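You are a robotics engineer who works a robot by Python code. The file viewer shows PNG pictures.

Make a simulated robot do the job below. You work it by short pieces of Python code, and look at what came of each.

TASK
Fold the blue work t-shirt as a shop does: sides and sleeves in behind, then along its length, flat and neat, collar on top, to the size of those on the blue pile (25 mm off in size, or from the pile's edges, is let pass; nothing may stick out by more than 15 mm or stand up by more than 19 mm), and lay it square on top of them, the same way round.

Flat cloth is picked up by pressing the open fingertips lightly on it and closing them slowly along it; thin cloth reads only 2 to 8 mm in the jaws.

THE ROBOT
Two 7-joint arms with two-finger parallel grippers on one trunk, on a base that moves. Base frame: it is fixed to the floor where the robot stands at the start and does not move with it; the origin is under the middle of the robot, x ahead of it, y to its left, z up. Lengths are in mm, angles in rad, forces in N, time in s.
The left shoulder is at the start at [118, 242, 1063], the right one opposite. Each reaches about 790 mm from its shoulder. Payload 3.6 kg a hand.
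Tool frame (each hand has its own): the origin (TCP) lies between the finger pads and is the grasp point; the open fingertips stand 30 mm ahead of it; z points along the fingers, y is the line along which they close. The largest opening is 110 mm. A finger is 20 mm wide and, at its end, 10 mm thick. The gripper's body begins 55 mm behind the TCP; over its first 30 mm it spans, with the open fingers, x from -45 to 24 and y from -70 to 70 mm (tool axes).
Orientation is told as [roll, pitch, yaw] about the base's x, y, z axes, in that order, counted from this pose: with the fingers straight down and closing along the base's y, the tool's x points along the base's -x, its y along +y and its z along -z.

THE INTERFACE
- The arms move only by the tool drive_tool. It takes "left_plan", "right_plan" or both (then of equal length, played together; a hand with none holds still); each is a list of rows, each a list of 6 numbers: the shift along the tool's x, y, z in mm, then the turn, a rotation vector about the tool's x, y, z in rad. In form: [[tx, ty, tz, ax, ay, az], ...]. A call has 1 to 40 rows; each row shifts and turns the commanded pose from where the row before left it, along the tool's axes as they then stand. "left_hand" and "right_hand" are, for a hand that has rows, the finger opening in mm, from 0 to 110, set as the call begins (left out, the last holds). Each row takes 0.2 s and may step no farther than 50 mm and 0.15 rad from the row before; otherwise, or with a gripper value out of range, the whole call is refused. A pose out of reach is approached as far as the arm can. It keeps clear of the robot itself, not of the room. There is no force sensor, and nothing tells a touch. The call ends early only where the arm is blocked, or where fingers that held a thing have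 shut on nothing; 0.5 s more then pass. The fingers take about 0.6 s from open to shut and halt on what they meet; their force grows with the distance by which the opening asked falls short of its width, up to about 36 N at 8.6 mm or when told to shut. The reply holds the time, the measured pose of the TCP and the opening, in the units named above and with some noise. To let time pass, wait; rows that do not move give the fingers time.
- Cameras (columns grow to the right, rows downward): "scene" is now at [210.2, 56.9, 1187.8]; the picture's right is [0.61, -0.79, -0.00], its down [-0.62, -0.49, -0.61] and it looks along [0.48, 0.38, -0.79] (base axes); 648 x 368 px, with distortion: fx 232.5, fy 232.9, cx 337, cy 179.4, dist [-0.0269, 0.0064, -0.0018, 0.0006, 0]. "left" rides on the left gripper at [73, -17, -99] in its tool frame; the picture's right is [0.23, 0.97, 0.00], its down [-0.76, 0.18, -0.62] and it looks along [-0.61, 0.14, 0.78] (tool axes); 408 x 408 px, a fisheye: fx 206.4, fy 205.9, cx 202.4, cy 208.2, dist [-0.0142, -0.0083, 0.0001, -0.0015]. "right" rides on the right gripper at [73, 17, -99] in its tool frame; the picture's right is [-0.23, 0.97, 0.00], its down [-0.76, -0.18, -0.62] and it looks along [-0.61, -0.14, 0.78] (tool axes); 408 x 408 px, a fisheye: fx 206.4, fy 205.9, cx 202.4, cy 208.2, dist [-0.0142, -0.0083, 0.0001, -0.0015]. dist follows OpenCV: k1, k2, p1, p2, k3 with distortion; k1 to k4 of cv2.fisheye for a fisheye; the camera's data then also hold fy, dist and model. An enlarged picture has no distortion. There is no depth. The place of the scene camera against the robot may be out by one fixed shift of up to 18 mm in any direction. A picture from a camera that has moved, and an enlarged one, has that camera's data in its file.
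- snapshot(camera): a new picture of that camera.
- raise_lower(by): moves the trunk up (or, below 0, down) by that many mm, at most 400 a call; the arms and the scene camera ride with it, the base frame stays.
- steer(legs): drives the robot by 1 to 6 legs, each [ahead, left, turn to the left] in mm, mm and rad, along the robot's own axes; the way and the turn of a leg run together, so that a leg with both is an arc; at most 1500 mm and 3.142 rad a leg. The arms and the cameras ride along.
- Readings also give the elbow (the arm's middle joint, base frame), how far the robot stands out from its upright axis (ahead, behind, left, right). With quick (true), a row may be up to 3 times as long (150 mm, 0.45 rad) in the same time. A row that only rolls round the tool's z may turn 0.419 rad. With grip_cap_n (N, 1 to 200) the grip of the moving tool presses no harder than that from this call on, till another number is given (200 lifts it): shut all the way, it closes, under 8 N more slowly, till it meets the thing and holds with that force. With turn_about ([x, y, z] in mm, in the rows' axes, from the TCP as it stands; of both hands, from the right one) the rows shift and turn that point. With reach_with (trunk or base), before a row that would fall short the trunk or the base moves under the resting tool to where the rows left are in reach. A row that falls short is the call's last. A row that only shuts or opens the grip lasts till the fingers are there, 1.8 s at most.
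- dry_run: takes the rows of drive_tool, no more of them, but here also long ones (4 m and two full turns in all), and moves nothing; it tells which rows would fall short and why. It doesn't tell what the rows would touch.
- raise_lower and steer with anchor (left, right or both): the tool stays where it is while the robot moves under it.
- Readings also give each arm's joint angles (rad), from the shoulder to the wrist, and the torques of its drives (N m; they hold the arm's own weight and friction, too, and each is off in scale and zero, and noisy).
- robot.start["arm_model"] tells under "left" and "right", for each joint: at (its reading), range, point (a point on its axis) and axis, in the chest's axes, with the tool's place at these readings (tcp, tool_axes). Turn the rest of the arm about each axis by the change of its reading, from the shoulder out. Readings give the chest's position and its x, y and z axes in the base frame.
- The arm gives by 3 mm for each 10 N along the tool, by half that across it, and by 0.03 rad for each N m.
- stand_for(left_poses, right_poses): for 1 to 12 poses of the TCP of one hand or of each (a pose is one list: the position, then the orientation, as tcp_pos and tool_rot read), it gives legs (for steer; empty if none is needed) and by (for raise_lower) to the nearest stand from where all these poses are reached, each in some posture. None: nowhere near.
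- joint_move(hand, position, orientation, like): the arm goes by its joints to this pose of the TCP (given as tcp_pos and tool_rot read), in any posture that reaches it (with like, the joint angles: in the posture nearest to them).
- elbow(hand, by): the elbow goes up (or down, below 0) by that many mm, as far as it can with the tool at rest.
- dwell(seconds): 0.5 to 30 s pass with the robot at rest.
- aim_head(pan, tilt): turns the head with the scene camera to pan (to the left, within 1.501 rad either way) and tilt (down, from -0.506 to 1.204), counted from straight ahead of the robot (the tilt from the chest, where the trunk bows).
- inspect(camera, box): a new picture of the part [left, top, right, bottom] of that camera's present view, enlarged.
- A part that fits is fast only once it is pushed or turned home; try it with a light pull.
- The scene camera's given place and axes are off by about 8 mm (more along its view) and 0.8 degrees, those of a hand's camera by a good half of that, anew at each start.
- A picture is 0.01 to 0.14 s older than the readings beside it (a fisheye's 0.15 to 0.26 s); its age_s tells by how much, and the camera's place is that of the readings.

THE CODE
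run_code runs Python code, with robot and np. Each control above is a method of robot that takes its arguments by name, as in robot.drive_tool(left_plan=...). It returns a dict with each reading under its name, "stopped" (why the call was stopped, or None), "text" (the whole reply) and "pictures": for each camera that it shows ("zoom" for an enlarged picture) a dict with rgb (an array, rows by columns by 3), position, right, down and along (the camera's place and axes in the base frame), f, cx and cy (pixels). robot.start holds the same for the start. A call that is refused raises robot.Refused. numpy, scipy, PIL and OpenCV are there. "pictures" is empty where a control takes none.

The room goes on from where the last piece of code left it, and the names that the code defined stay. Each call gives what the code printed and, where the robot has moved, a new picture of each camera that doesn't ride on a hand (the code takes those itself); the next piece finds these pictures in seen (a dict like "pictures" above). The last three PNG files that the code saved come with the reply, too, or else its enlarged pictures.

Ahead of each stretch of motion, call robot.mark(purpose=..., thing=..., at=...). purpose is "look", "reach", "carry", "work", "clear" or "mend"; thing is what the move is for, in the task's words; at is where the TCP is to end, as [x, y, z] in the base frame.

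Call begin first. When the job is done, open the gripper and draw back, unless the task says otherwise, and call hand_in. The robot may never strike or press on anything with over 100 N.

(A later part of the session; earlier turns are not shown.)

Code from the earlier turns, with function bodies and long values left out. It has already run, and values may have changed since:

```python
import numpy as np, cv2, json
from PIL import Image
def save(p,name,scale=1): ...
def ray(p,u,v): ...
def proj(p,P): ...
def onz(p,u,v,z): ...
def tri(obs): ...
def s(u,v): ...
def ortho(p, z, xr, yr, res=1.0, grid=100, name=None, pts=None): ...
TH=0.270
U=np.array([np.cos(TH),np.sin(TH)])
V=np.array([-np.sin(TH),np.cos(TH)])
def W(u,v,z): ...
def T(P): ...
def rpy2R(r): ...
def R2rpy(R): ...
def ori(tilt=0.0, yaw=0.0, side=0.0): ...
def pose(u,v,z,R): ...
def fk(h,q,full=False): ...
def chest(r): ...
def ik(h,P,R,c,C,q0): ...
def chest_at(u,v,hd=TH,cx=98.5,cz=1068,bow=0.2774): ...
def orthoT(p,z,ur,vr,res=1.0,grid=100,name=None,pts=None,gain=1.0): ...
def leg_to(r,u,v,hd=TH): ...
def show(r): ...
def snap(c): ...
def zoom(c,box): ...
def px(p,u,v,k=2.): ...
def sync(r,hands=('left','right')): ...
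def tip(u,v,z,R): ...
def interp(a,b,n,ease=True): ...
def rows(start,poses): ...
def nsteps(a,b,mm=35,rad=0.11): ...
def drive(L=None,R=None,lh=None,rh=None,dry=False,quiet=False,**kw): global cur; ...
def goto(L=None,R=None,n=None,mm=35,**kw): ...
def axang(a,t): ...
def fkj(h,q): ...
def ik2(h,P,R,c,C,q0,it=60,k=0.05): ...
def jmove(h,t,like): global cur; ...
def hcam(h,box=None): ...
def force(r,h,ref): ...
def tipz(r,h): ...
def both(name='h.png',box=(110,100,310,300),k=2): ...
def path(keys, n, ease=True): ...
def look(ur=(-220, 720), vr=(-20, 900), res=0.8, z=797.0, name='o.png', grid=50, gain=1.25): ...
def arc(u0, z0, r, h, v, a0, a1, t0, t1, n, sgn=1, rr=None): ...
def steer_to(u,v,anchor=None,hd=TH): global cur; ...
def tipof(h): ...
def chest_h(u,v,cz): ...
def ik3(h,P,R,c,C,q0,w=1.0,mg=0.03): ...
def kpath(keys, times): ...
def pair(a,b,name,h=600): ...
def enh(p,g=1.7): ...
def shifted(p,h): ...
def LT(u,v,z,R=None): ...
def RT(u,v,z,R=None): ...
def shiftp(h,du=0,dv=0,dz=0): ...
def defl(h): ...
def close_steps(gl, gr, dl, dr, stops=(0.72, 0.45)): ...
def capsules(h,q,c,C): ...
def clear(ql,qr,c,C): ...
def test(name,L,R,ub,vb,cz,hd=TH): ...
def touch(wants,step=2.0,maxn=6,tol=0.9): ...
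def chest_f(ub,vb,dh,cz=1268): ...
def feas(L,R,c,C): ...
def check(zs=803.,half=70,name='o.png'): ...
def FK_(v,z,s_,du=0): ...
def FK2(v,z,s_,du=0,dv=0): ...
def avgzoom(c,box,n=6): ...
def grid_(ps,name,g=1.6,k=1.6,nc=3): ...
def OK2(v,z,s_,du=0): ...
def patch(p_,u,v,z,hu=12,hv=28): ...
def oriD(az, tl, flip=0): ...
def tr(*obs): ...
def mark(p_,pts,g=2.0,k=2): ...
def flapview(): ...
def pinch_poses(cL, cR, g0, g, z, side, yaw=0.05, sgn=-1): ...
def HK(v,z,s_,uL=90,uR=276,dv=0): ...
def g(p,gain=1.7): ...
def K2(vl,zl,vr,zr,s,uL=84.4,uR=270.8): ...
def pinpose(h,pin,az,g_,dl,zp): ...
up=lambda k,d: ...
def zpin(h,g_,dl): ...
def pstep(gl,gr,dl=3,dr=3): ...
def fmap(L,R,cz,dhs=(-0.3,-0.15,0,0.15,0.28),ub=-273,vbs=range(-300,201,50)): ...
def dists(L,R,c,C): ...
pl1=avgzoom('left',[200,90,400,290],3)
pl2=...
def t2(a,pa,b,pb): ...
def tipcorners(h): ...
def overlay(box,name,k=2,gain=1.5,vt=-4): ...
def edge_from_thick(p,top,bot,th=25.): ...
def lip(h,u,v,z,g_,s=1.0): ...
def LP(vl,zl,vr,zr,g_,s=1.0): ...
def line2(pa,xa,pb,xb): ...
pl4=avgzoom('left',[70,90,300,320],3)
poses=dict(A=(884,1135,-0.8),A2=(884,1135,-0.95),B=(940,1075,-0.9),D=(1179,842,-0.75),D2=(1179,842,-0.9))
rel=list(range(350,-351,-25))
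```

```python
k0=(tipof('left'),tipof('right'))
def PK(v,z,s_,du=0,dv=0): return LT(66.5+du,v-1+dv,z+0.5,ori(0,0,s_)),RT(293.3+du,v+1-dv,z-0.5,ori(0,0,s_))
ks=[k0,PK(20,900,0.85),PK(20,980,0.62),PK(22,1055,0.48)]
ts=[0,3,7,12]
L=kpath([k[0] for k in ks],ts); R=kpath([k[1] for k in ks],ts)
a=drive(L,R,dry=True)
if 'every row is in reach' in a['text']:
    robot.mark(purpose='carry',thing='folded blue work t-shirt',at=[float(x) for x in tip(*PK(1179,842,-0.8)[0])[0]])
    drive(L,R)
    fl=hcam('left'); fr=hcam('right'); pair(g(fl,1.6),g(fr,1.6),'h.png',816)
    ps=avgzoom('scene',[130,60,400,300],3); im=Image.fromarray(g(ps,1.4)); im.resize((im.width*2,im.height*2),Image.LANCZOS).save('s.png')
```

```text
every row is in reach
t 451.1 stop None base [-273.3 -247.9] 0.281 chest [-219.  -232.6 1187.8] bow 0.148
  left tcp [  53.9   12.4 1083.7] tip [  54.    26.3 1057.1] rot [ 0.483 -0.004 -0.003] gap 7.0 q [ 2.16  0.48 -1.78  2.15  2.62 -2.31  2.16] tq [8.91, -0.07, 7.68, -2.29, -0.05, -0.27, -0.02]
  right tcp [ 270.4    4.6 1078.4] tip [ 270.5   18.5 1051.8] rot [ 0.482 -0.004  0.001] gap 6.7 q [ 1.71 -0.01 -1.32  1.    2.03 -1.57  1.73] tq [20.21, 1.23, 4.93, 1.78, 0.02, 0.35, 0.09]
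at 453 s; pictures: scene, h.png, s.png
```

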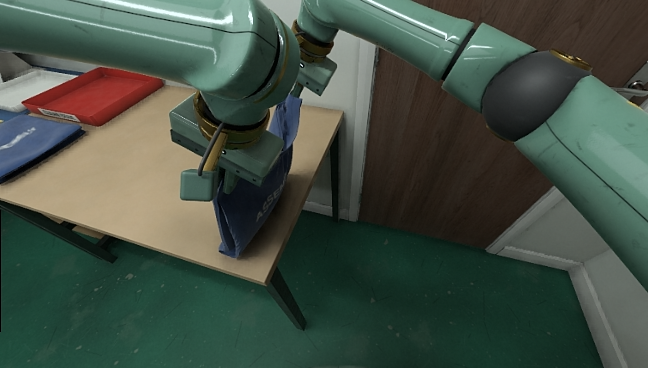

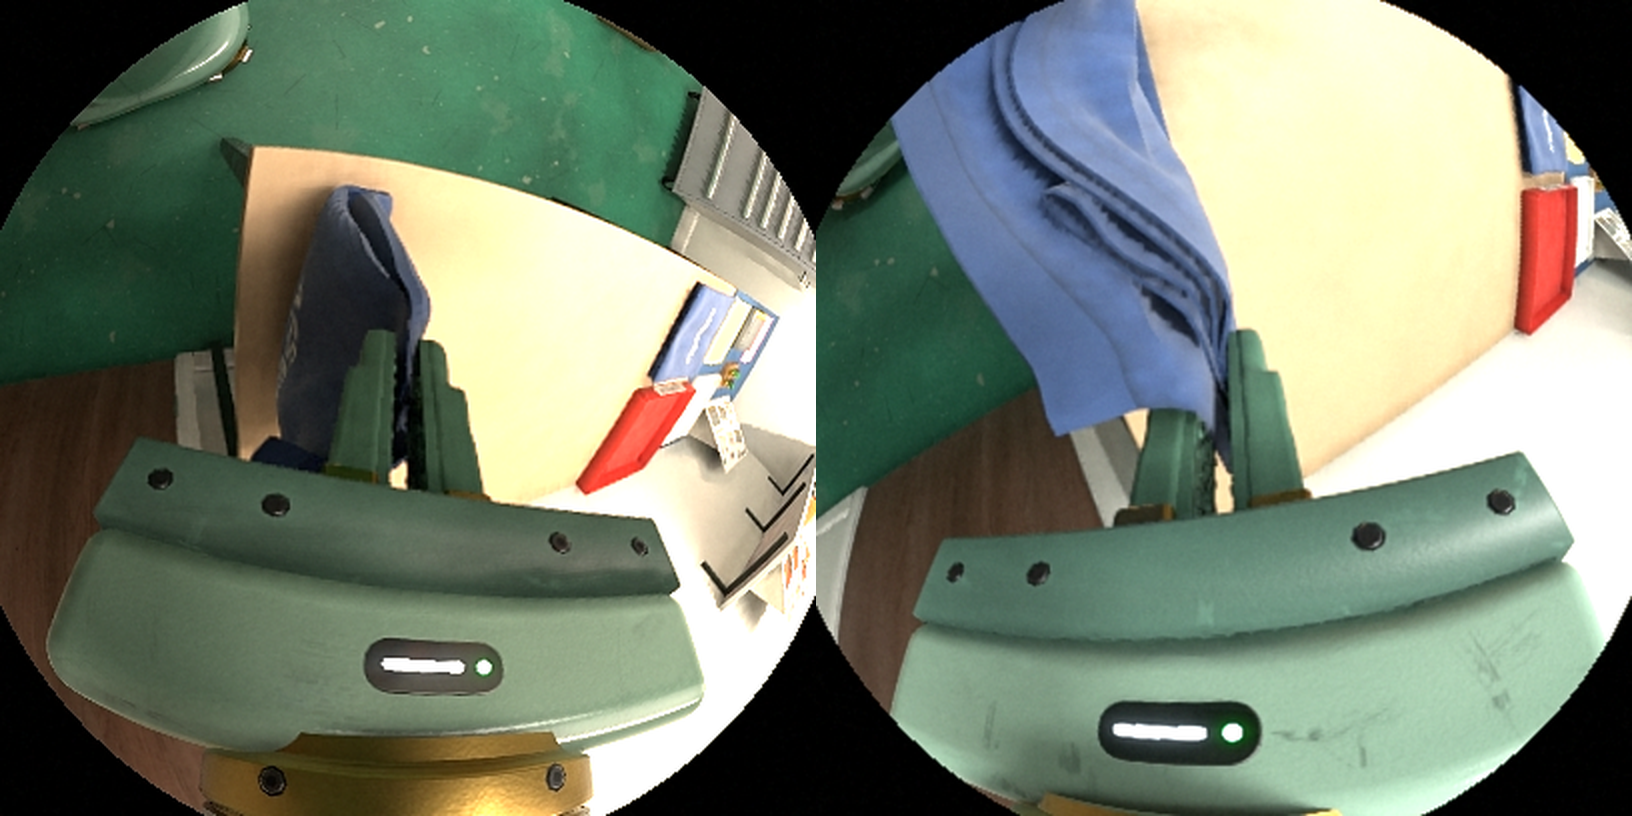

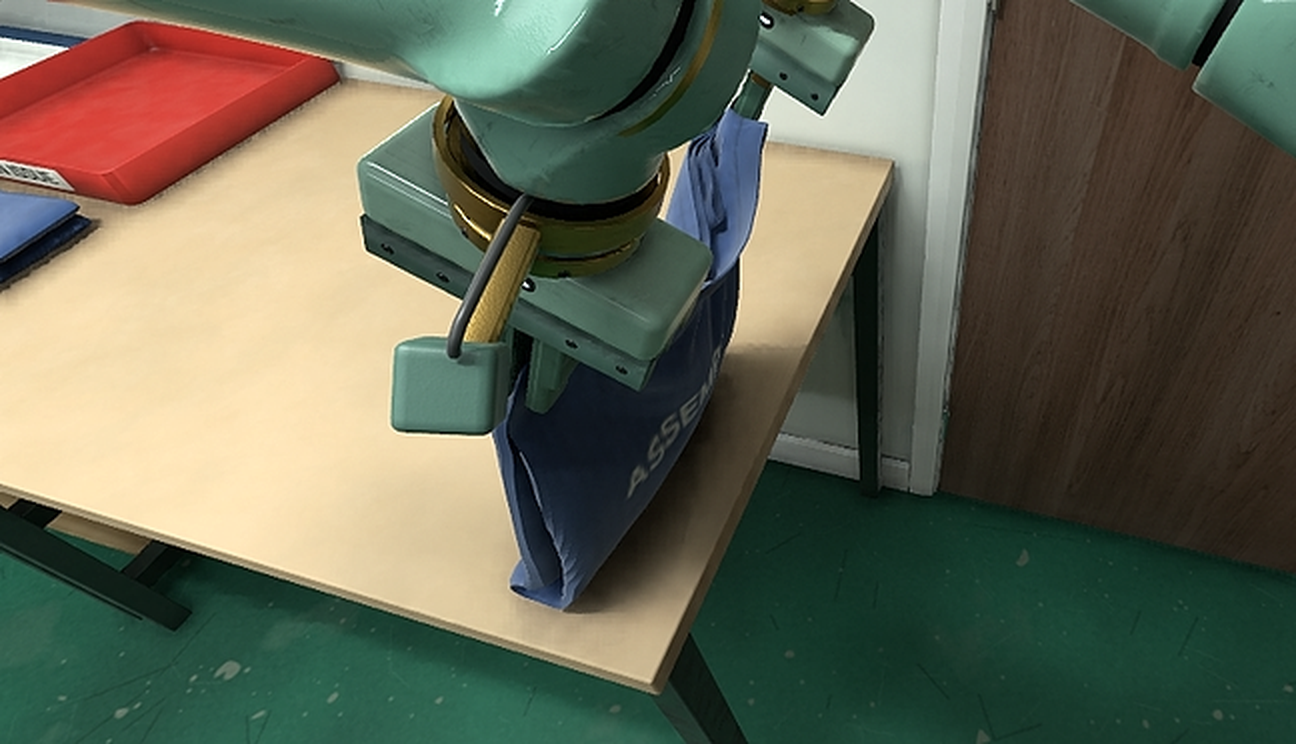

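```python
cur=robot.raise_lower(by=98); sync(cur); show(cur)
fl=hcam('left',[130,60,290,240]); fr=hcam('right',[30,0,290,240]); pair(g(fl,1.6),g(fr,1.6),'h.png',816)
ps=avgzoom('scene',[130,60,400,300],3); im=Image.fromarray(g(ps,1.4)); im.resize((im.width*2,im.height*2),Image.LANCZOS).save('s.png')
```

```text
t 454.9 stop None base [-273.3 -247.9] 0.281 chest [-243.1 -239.6 1282.5] bow 0.077
  left tcp [  54.1   12.1 1180.2] tip [  54.1   26.  1153.6] rot [ 0.483 -0.003  0.002] gap 7.0 q [ 2.49  0.28 -2.25  2.07  2.48 -1.67  1.61] tq [9.08, 1.16, 6.12, -3.5, -0.02, -0.45, -0.07]
  right tcp [ 271.7    4.7 1174.4] tip [ 271.8   18.6 1147.8] rot [ 0.48  -0.002  0.   ] gap 6.7 q [ 1.55 -0.14 -1.01  0.76  1.83 -1.75  1.64] tq [21.76, -1.3, 3.76, 4.12, 0.27, 0.27, 0.11]
at 456 s; pictures: scene, h.png, s.png
```

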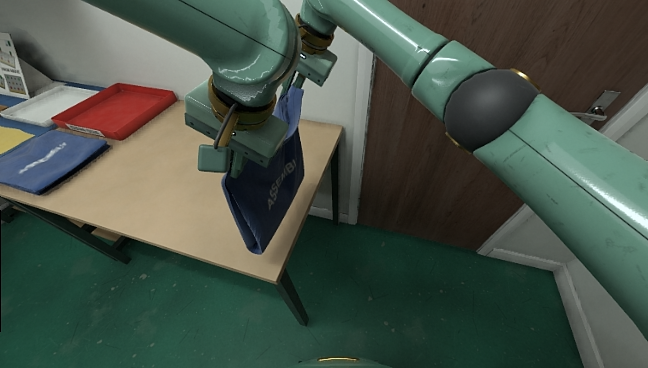

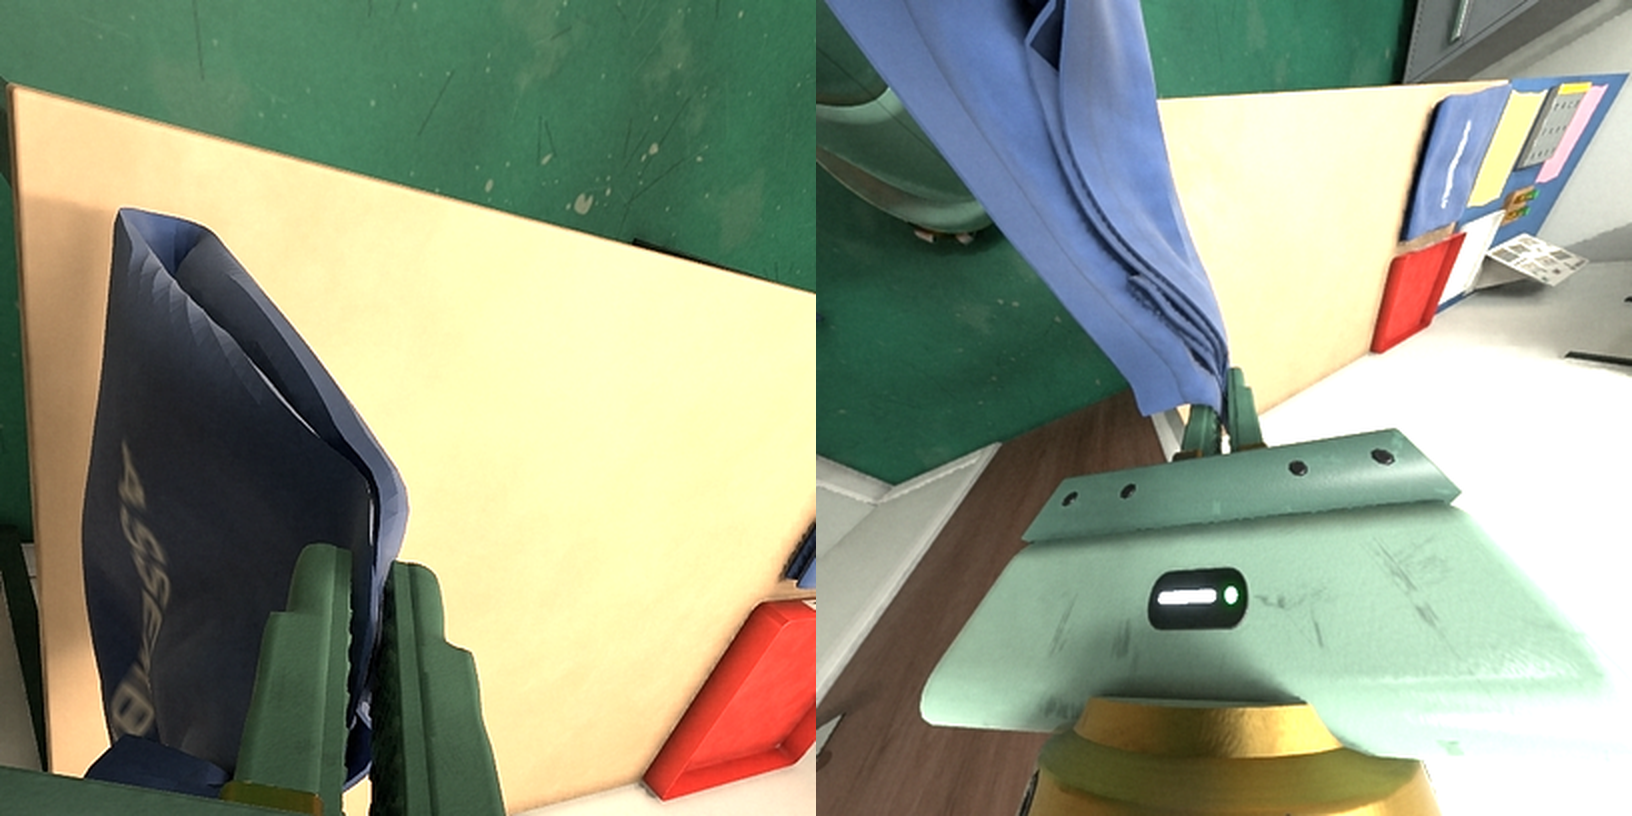

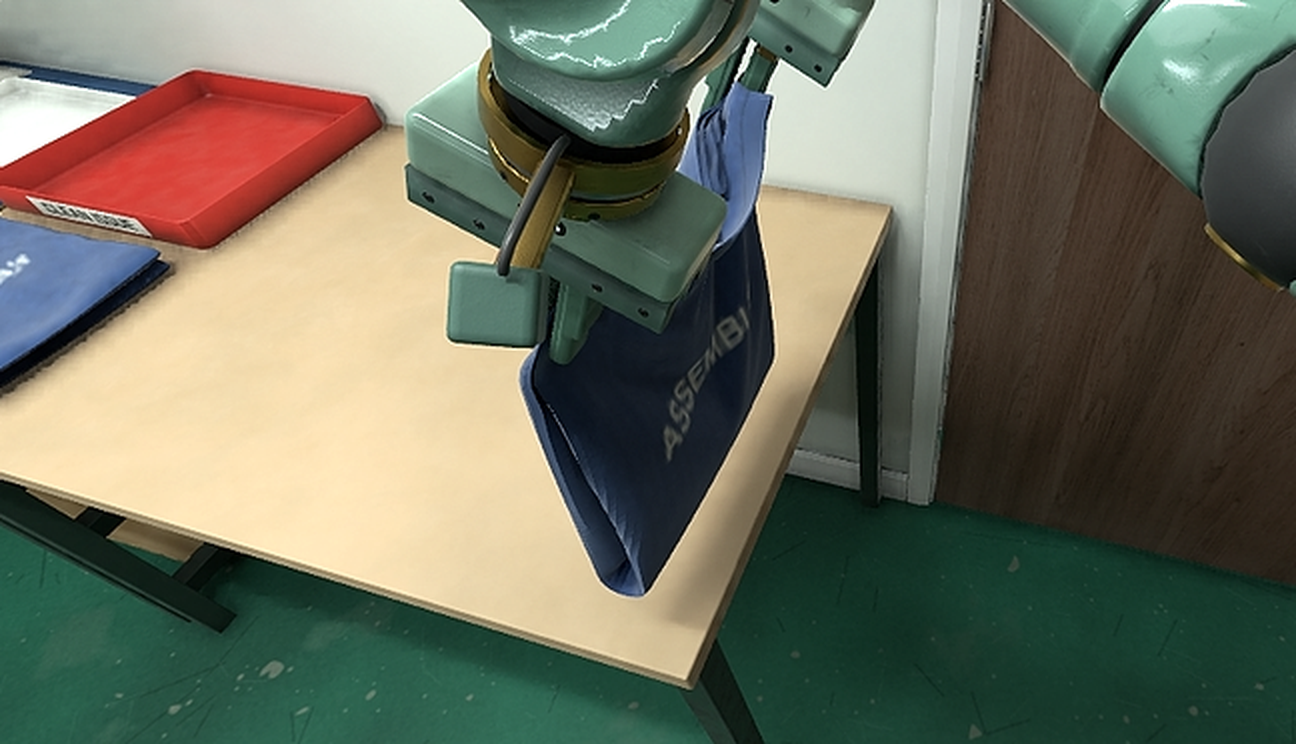

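```python
print('bottom front corner',tr((shifted(fl,'left'),60,104),(ps,321,297)))
steer_to(-273,-80,anchor='both',hd=TH+0.28)
k0=(tipof('left'),tipof('right')); k1=PK(24,1153,-0.15)
L=kpath([k0[0],k1[0]],[0,7]); R=kpath([k0[1],k1[1]],[0,7])
a=drive(L,R,dry=True)
if 'every row is in reach' in a['text']:
    drive(L,R)
    fl=hcam('left'); fr=hcam('right'); pair(g(fl,1.6),g(fr,1.6),'h.png',816)
```

```text
bottom front corner (array([ 43.,  34., 874.]), np.float64(0.1))
t 460.6 stop None base [-269.6  -83.5] 0.279 chest [-241.9  -75.6 1282.8] bow 0.076
  left tcp [  54.2    7.8 1181.8] tip [  54.2   21.7 1155.2] rot [ 0.48  -0.003 -0.001] gap 7.0 q [ 2.49 -0.18 -2.07  1.78  2.77 -1.68  1.74] tq [7.87, 6.89, 4.94, -4.27, -0.08, -0.32, -0.04]
  right tcp [ 2.7180e+02 -1.0000e-01  1.1768e+03] tip [ 271.8   13.8 1150.2] rot [ 0.482  0.    -0.001] gap 6.7 q [ 1.41  0.42 -0.99  1.47  2.06 -1.9   1.85] tq [20.06, 1.29, 5.29, 2.77, 0.09, 0.31, 0.08]
every row is in reach
t 463.1 stop None base [-269.7  -83.4] 0.279 chest [-241.8  -75.2 1282.5] bow 0.076
  left tcp [  54.3   33.6 1185.3] tip [  54.3   29.  1155.7] rot [-0.155  0.002 -0.   ] gap 7.0 q [ 2.24  0.37 -1.88  2.02  2.49 -1.35  1.57] tq [9.1, 0.99, 8.66, -3.1, 0.04, 0.33, -0.07]
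  right tcp [ 271.1   25.  1180. ] tip [ 271.    20.6 1150.3] rot [-0.147  0.002 -0.005] gap 6.7 q [ 1.75  0.03 -1.44  0.92  2.43 -2.4   2.08] tq [20.54, 1.39, 4.41, 1.02, -0.29, -0.04, 0.06]
at 464 s; pictures: scene, h.png
```

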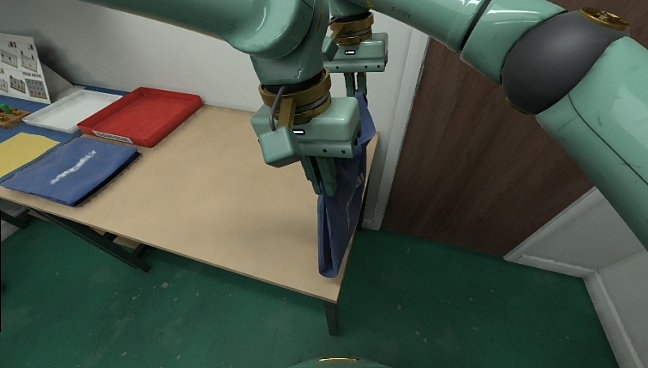

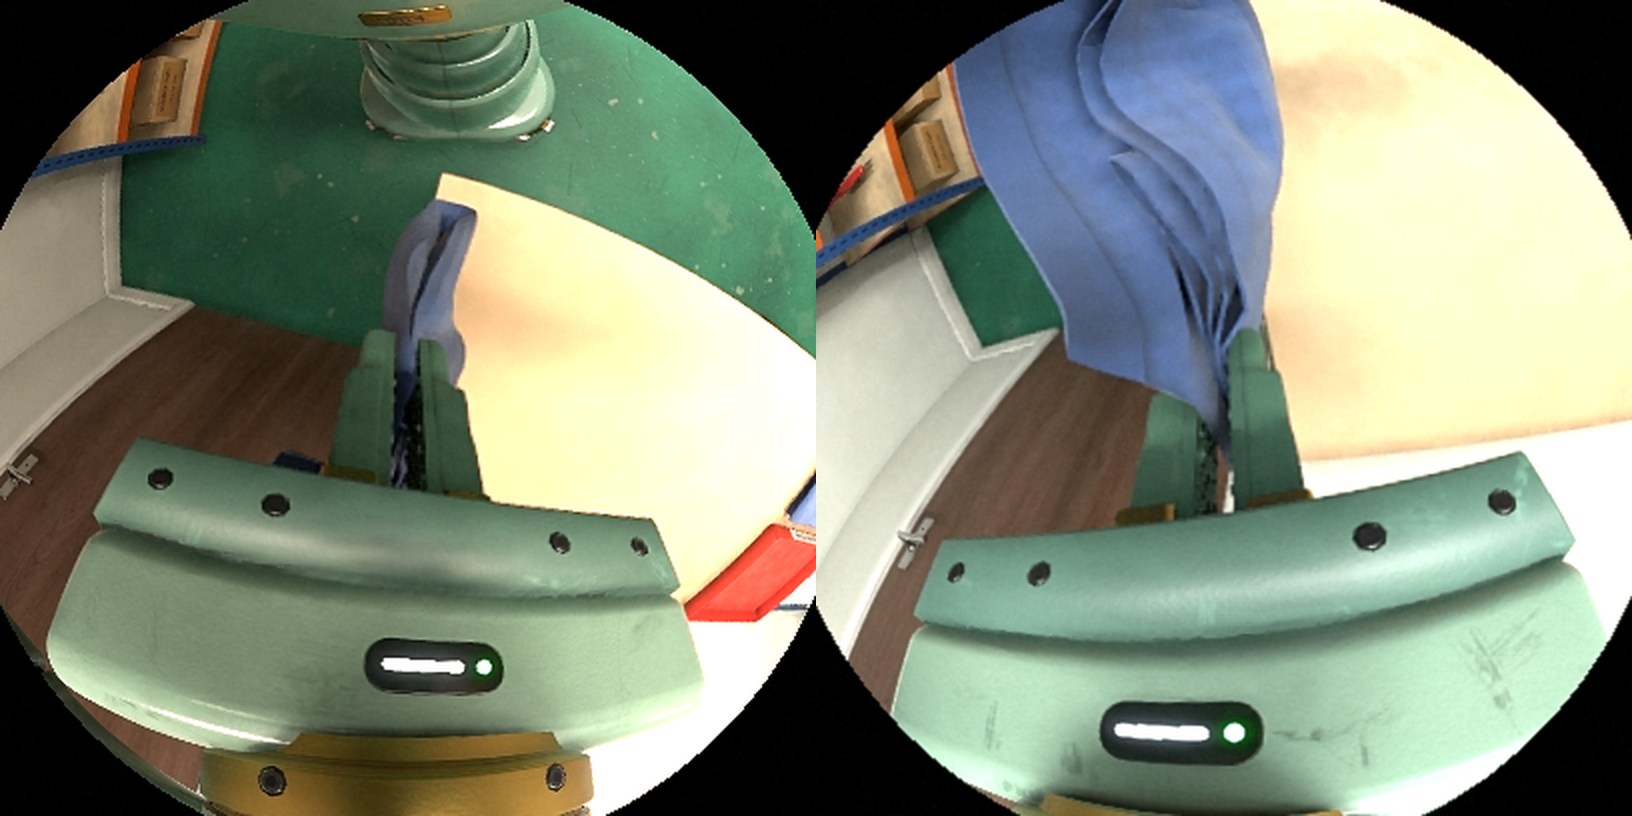

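```python
S=avgzoom('scene',[0,100,330,368],3)
a=orthoT(S,0.,(-800,700),(0,2400),3,grid=200,gain=2.0)
b=orthoT(pl4,0.,(-800,700),(0,2400),3,grid=200,gain=1.6)
pair(a,b,'o.png',500)
b=orthoT(pl1,0.,(-900,700),(0,2400),3,grid=200,gain=1.6); c=orthoT(pl2,0.,(-900,700),(0,2400),3,grid=200,gain=1.6)
pair(b,c,'h.png',533)
```

```text
at 468 s; pictures: o.png, h.png
```

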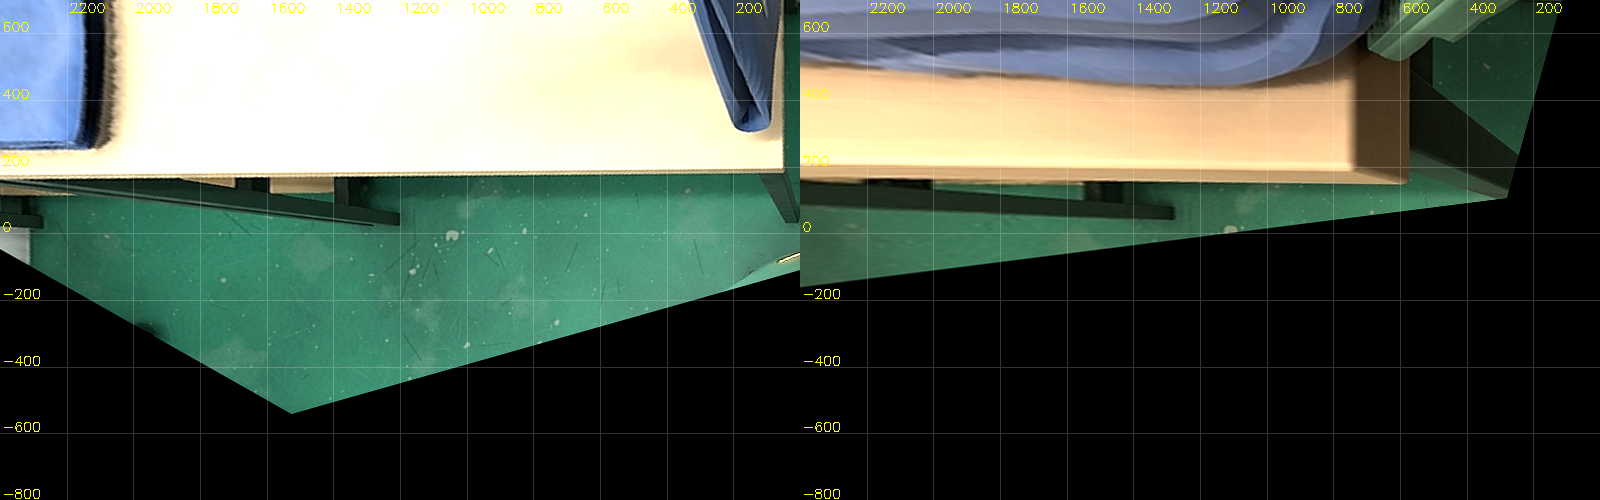

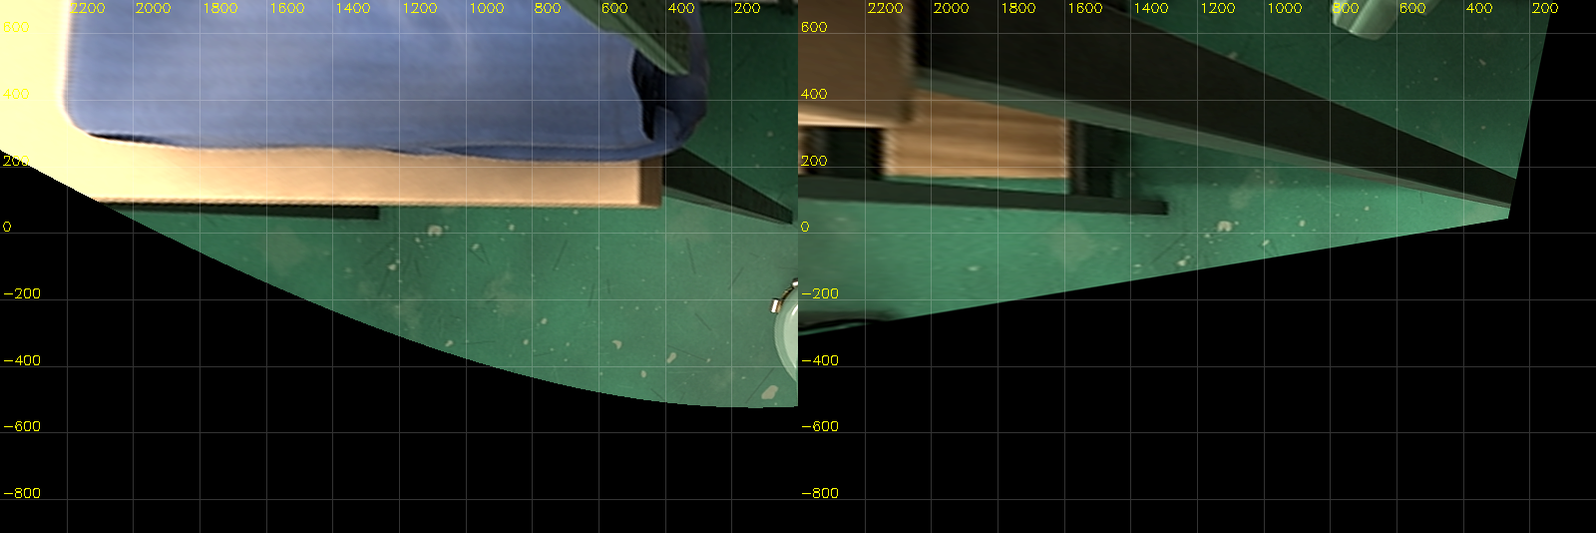

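```python
steer_to(-272,755,hd=TH+0.28)
Z=look(ur=(-20,480),vr=(780,1450),res=0.6,z=826.,name='o.png',grid=50)
fl=hcam('left'); fr=hcam('right'); pair(g(fl,1.6),g(fr,1.6),'h.png',816)
```

```text
t 472.8 stop None base [-256.9  744.4] 0.272 chest [-229.7  754.5 1282.5] bow 0.076
  left tcp [  66.5  862.8 1185.7] tip [  66.5  858.3 1156. ] rot [-0.152  0.002 -0.001] gap 7.0 q [ 2.24  0.37 -1.88  2.02  2.49 -1.35  1.58] tq [9.25, 0.98, 8.18, -3.39, 0.1, 0.23, -0.05]
  right tcp [ 283.7  855.1 1179.7] tip [ 283.6  850.6 1150. ] rot [-0.15   0.002 -0.005] gap 6.7 q [ 1.75  0.02 -1.44  0.92  2.43 -2.4   2.08] tq [21.03, 0.88, 4.22, 0.13, -0.16, -0.11, 0.08]
at 474 s; pictures: scene, o.png, h.png
```

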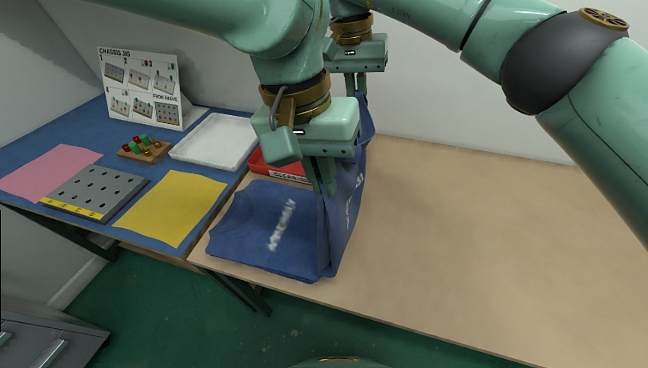

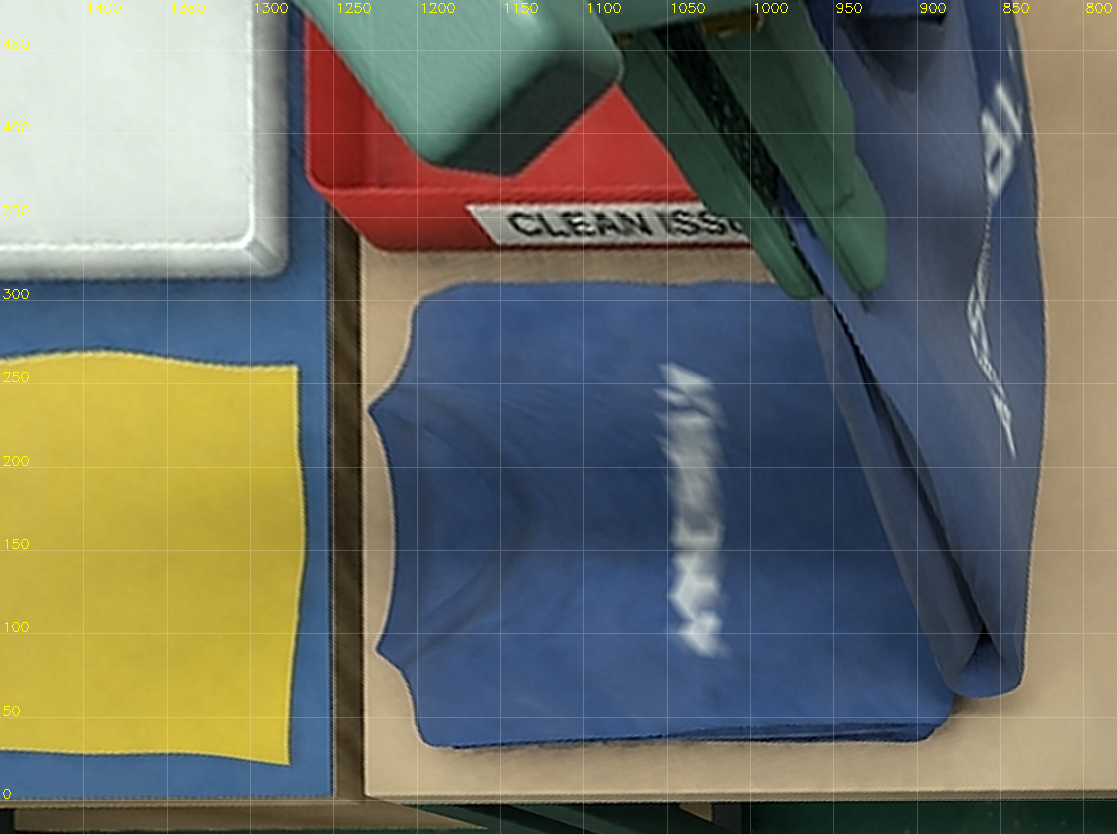

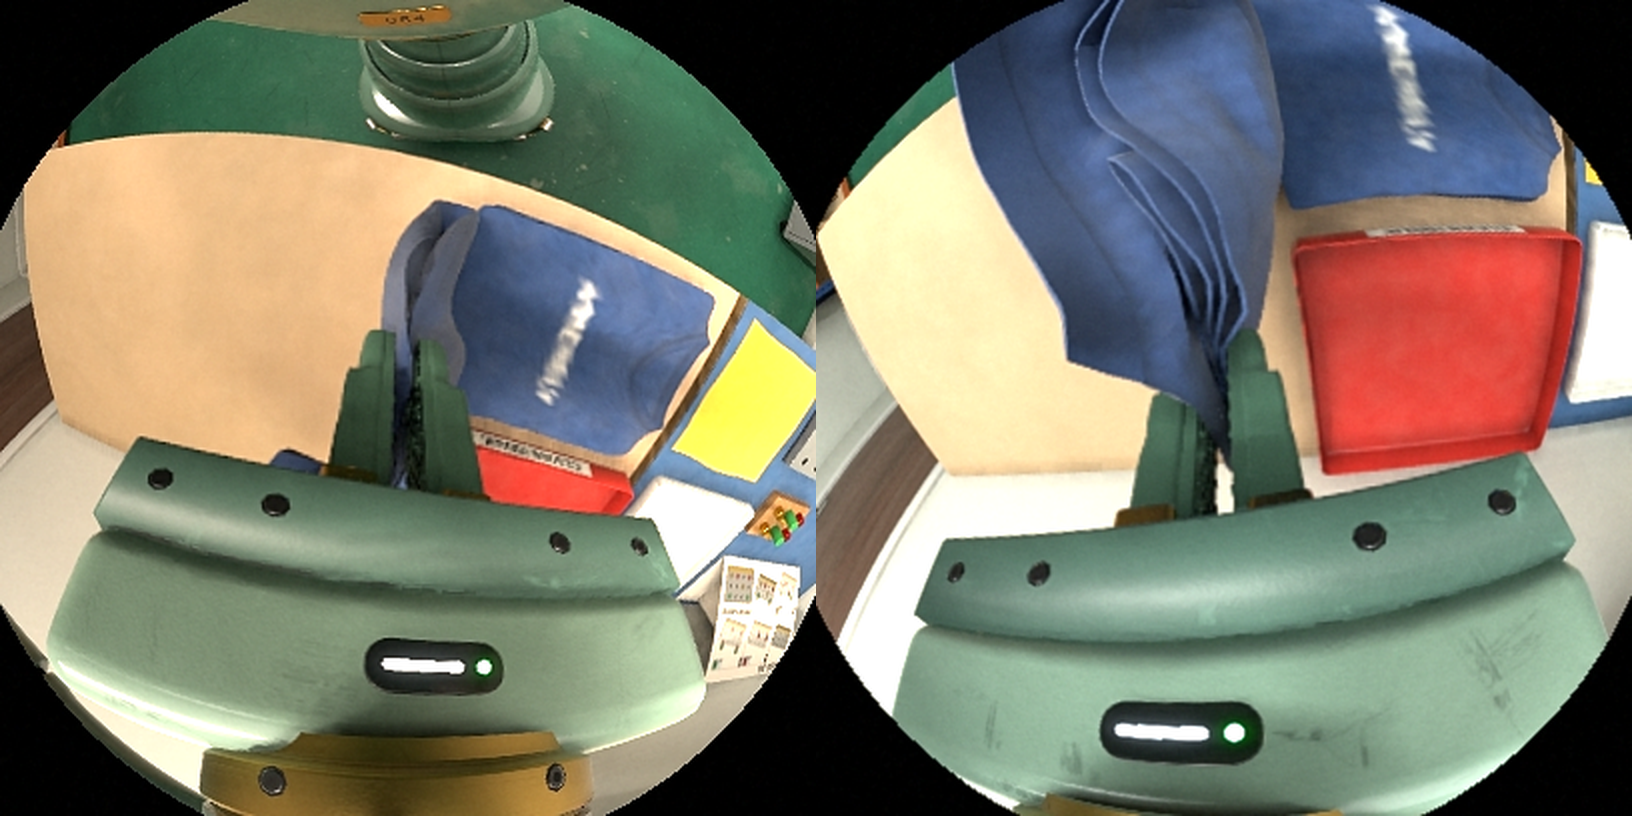

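```python
PS0=avgzoom('scene',[180,140,345,300],8); PL0=avgzoom('left',[215,85,385,255],6); PR0=avgzoom('right',[205,0,405,200],6)
im=Image.fromarray(g(PS0,1.4)); im.resize((im.width*2,im.height*2),Image.LANCZOS).save('s.png')
pair(g(PL0,1.5),g(PR0,1.5),'h.png',816)
k0=(tipof('left'),tipof('right'))
print([vb for vb in range(900,1020,10) if feas(*k0,*chest_f(-275,vb,0.28,1282))])
```

```text
[900, 910, 920, 930, 940, 950, 960]
at 474 s; pictures: s.png, h.png
```

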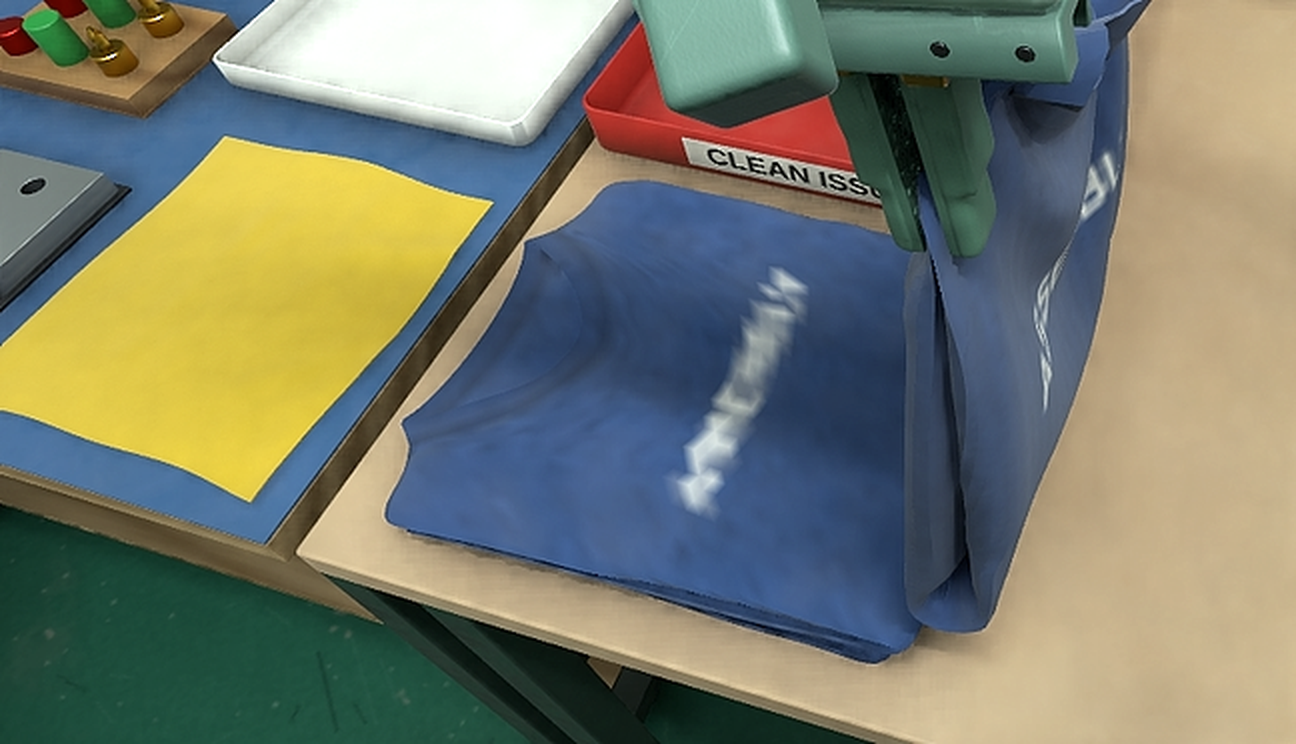

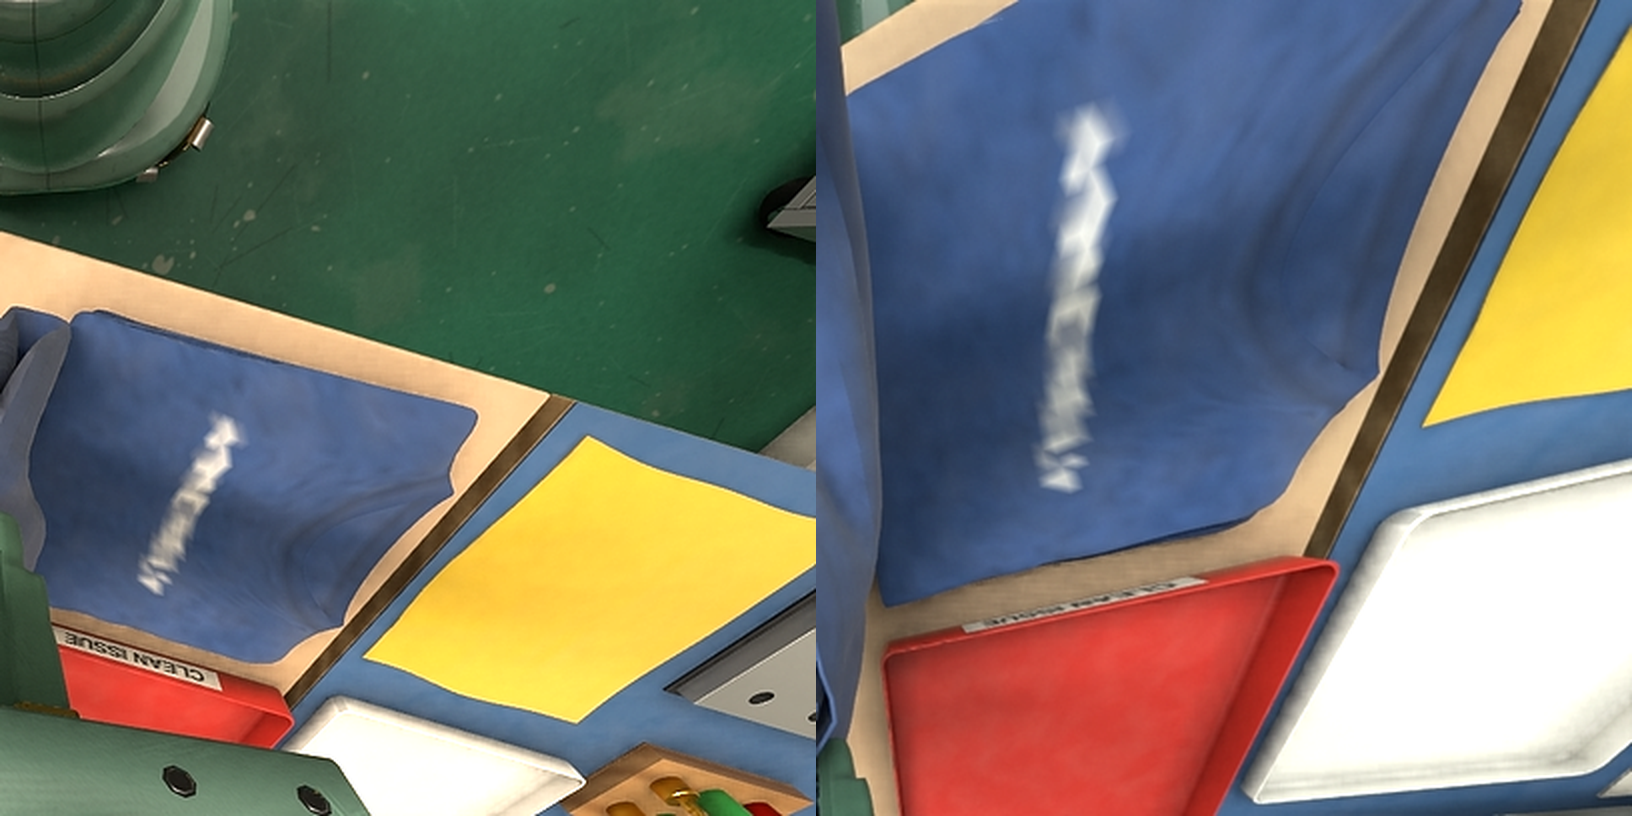

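```python
sL=shifted(PL0,'left'); sR=shifted(PR0,'right')
for nm,(a,b,c) in dict(red=((585,101),(293,718),(522,565)),fartip=((526,243),(343,626),(563,371)),neartip=((401,423),(452,493),(707,3)),white=((522,124),(335,700),(586,514)),yellow=((492,202),(365,657),(608,427)),printA=((700,512),(222,417),(275,108)),printY=((785,268),(150,592),(245,490))).items():
    print(nm,tr((PS0,a[0]/2,a[1]/2),(sL,b[0]/2,b[1]/2),(sR,c[0]/2,c[1]/2)),t2(PS0,a,sR,c))
steer_to(-275,952,anchor='both',hd=TH+0.28)
Z=look(ur=(-20,480),vr=(780,1450),res=0.6,z=826.,name='o.png',grid=50)
PS1=avgzoom('scene',[270,140,450,310],8)
im=Image.fromarray(g(PS1,1.4)); im.resize((im.width*2,im.height*2),Image.LANCZOS).save('s.png')
```

```text
red (array([ 367., 1253.,  835.]), np.float64(8.3)) (array([ 370., 1256.,  824.]), np.float64(4.1))
fartip (array([ 249., 1242.,  807.]), np.float64(10.8)) (array([ 250., 1245.,  795.]), np.float64(4.4))
neartip (array([ 109., 1262.,  772.]), np.float64(13.1)) (array([ 110., 1260.,  764.]), np.float64(7.4))
white (array([ 344., 1299.,  813.]), np.float64(10.3)) (array([ 346., 1301.,  807.]), np.float64(7.4))
yellow (array([ 292., 1308.,  783.]), np.float64(11.7)) (array([ 295., 1312.,  769.]), np.float64(4.8))
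printA (array([  93., 1026.,  814.]), np.float64(3.4)) (array([  92., 1026.,  812.]), np.float64(1.4))
printY (array([ 266., 1039.,  827.]), np.float64(9.4)) (array([ 266., 1039.,  821.]), np.float64(7.0))
t 479.1 stop None base [-273.5  949.9] 0.286 chest [-248.2  959.8 1283.4] bow 0.075
  left tcp [  67.4  861.3 1185.2] tip [  67.4  856.7 1155.6] rot [-0.154  0.001  0.   ] gap 7.0 q [ 2.21 -0.28 -1.78  1.47  2.6  -1.37  1.7 ] tq [8.56, 6.49, 8.05, -3.84, 0.08, 0.27, -0.01]
  right tcp [ 284.   853.8 1179.2] tip [ 283.9  849.2 1149.6] rot [-0.154  0.004 -0.003] gap 6.7 q [ 1.74  0.68 -1.44  1.51  2.51 -2.45  2.06] tq [19.11, 0.27, 5.4, 0.41, -0.1, -0.11, 0.11]
at 479 s; pictures: scene, o.png, s.png
```

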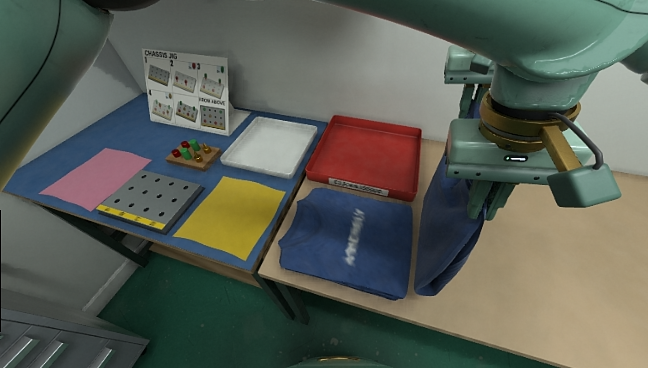

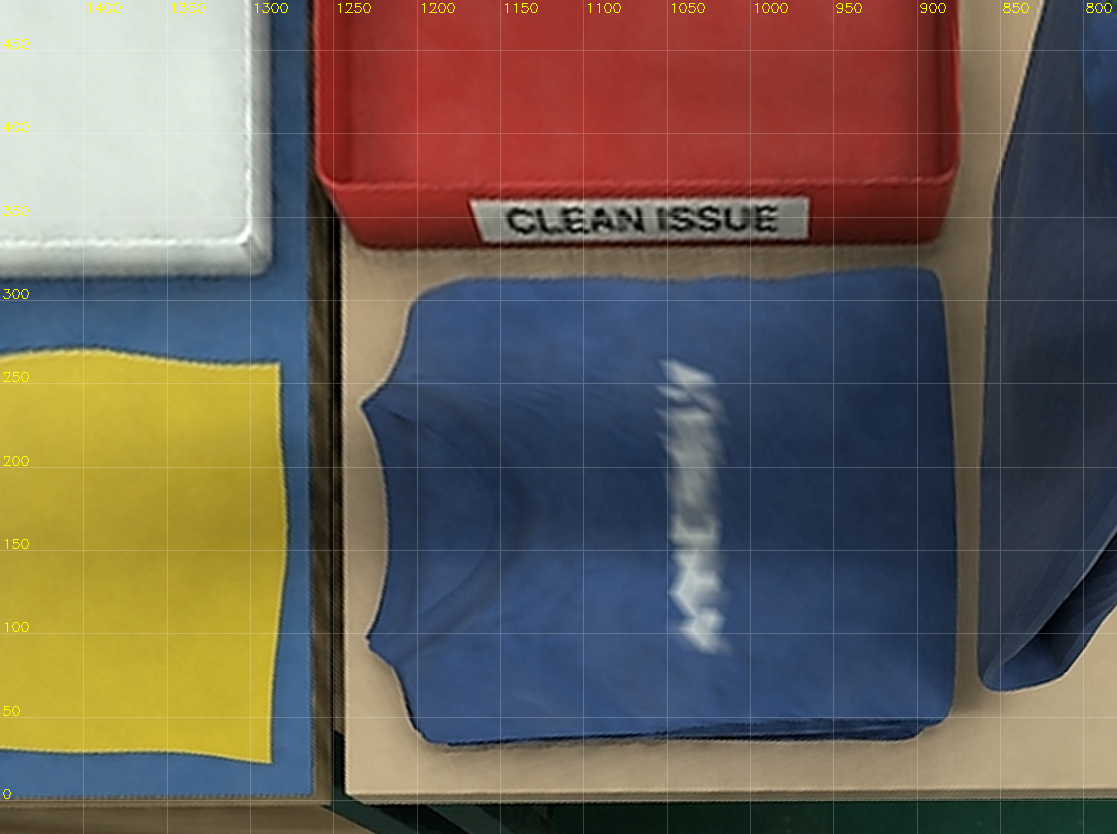

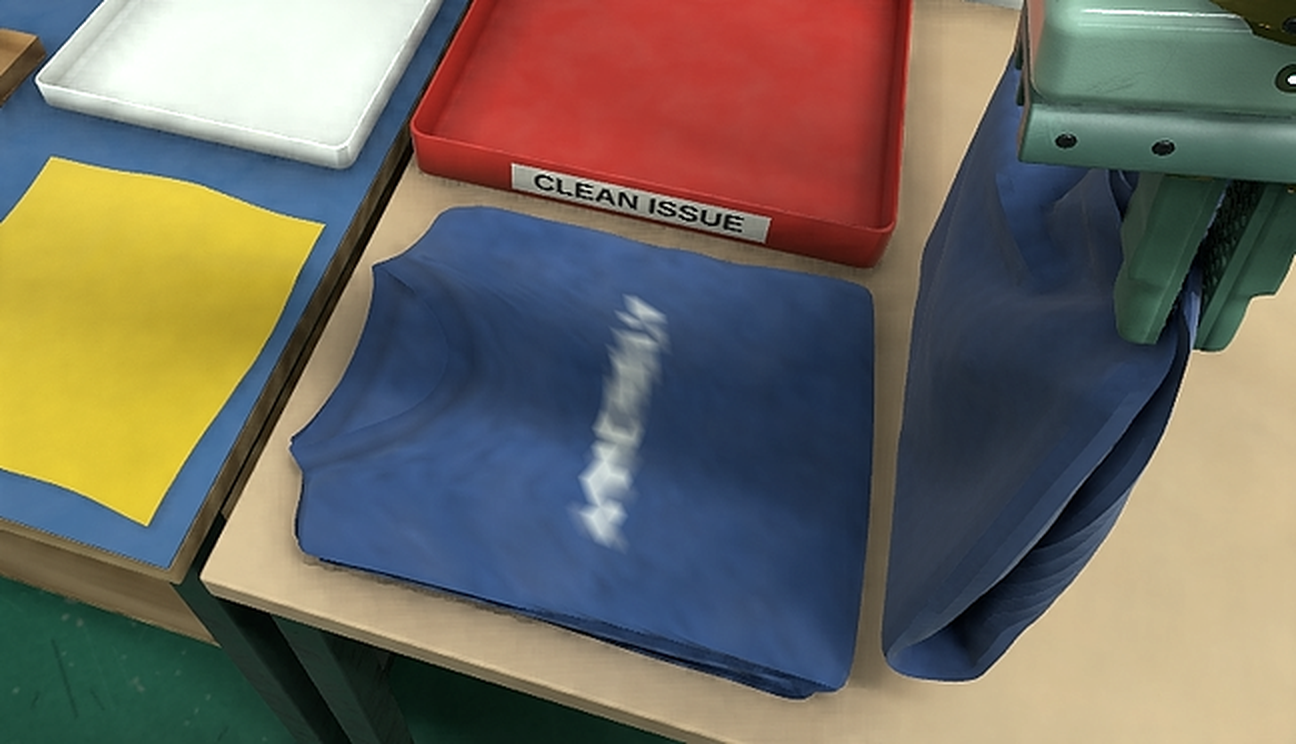

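```python
for nm,(a,b) in dict(red=((585,101),(412,125)),redb=((605,148),(425,172)),fartip=((526,243),(372,268)),neartip=((401,423),(290,443)),table=((297,551),(201,577)),yellow=((492,202),(324,225)),white=((522,124),(346,150)),printA=((668,480),(570,513)),printY=((770,268),(625,296)),label=((683,138),(512,164)),nearsh=((386,517),(297,545)),neck=((585,320),(447,350)),foldnear=((918,635),(848,682))).items():
    print(nm,t2(PS0,a,PS1,b))
pb=avgzoom('left',[170,85,270,185],5); Image.fromarray(g(pb,1.8)).resize((816,816),Image.LANCZOS).save('h.png')
def onu(p,x,y,u):
    o=T(p['position']); d=ray(p,x/2,y/2); d=np.array([d[:2]@U,d[:2]@V,d[2]]); return (o+d*(u-o[0])/d[0]).round(0)
print([onu(PS1,*q,55) for q in((890,660),(935,679),(980,678))], [onu(PS0,*q,55) for q in((912,612),(950,630),(985,628))])
```

```text
red (array([ 362., 1250.,  840.]), np.float64(1.4))
redb (array([ 350., 1239.,  801.]), np.float64(0.7))
fartip (array([ 243., 1238.,  811.]), np.float64(0.6))
neartip (array([  96., 1232.,  815.]), np.float64(2.7))
table (array([  12., 1256.,  792.]), np.float64(0.7))
yellow (array([ 280., 1297.,  796.]), np.float64(0.7))
white (array([ 342., 1302.,  817.]), np.float64(0.0))
printA (array([  99., 1047.,  828.]), np.float64(0.4))
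printY (array([ 258., 1052.,  831.]), np.float64(0.9))
label (array([ 352., 1164.,  832.]), np.float64(0.9))
nearsh (array([  37., 1198.,  821.]), np.float64(1.0))
neck (array([ 192., 1160.,  815.]), np.float64(0.5))
foldnear (array([ 55., 878., 823.]), np.float64(1.3))
[array([ 55., 868., 870.]), array([ 55., 844., 862.]), array([ 55., 828., 881.])] [array([ 55., 879., 862.]), array([ 55., 859., 852.]), array([ 55., 840., 870.])]
at 479 s; pictures: h.png
```

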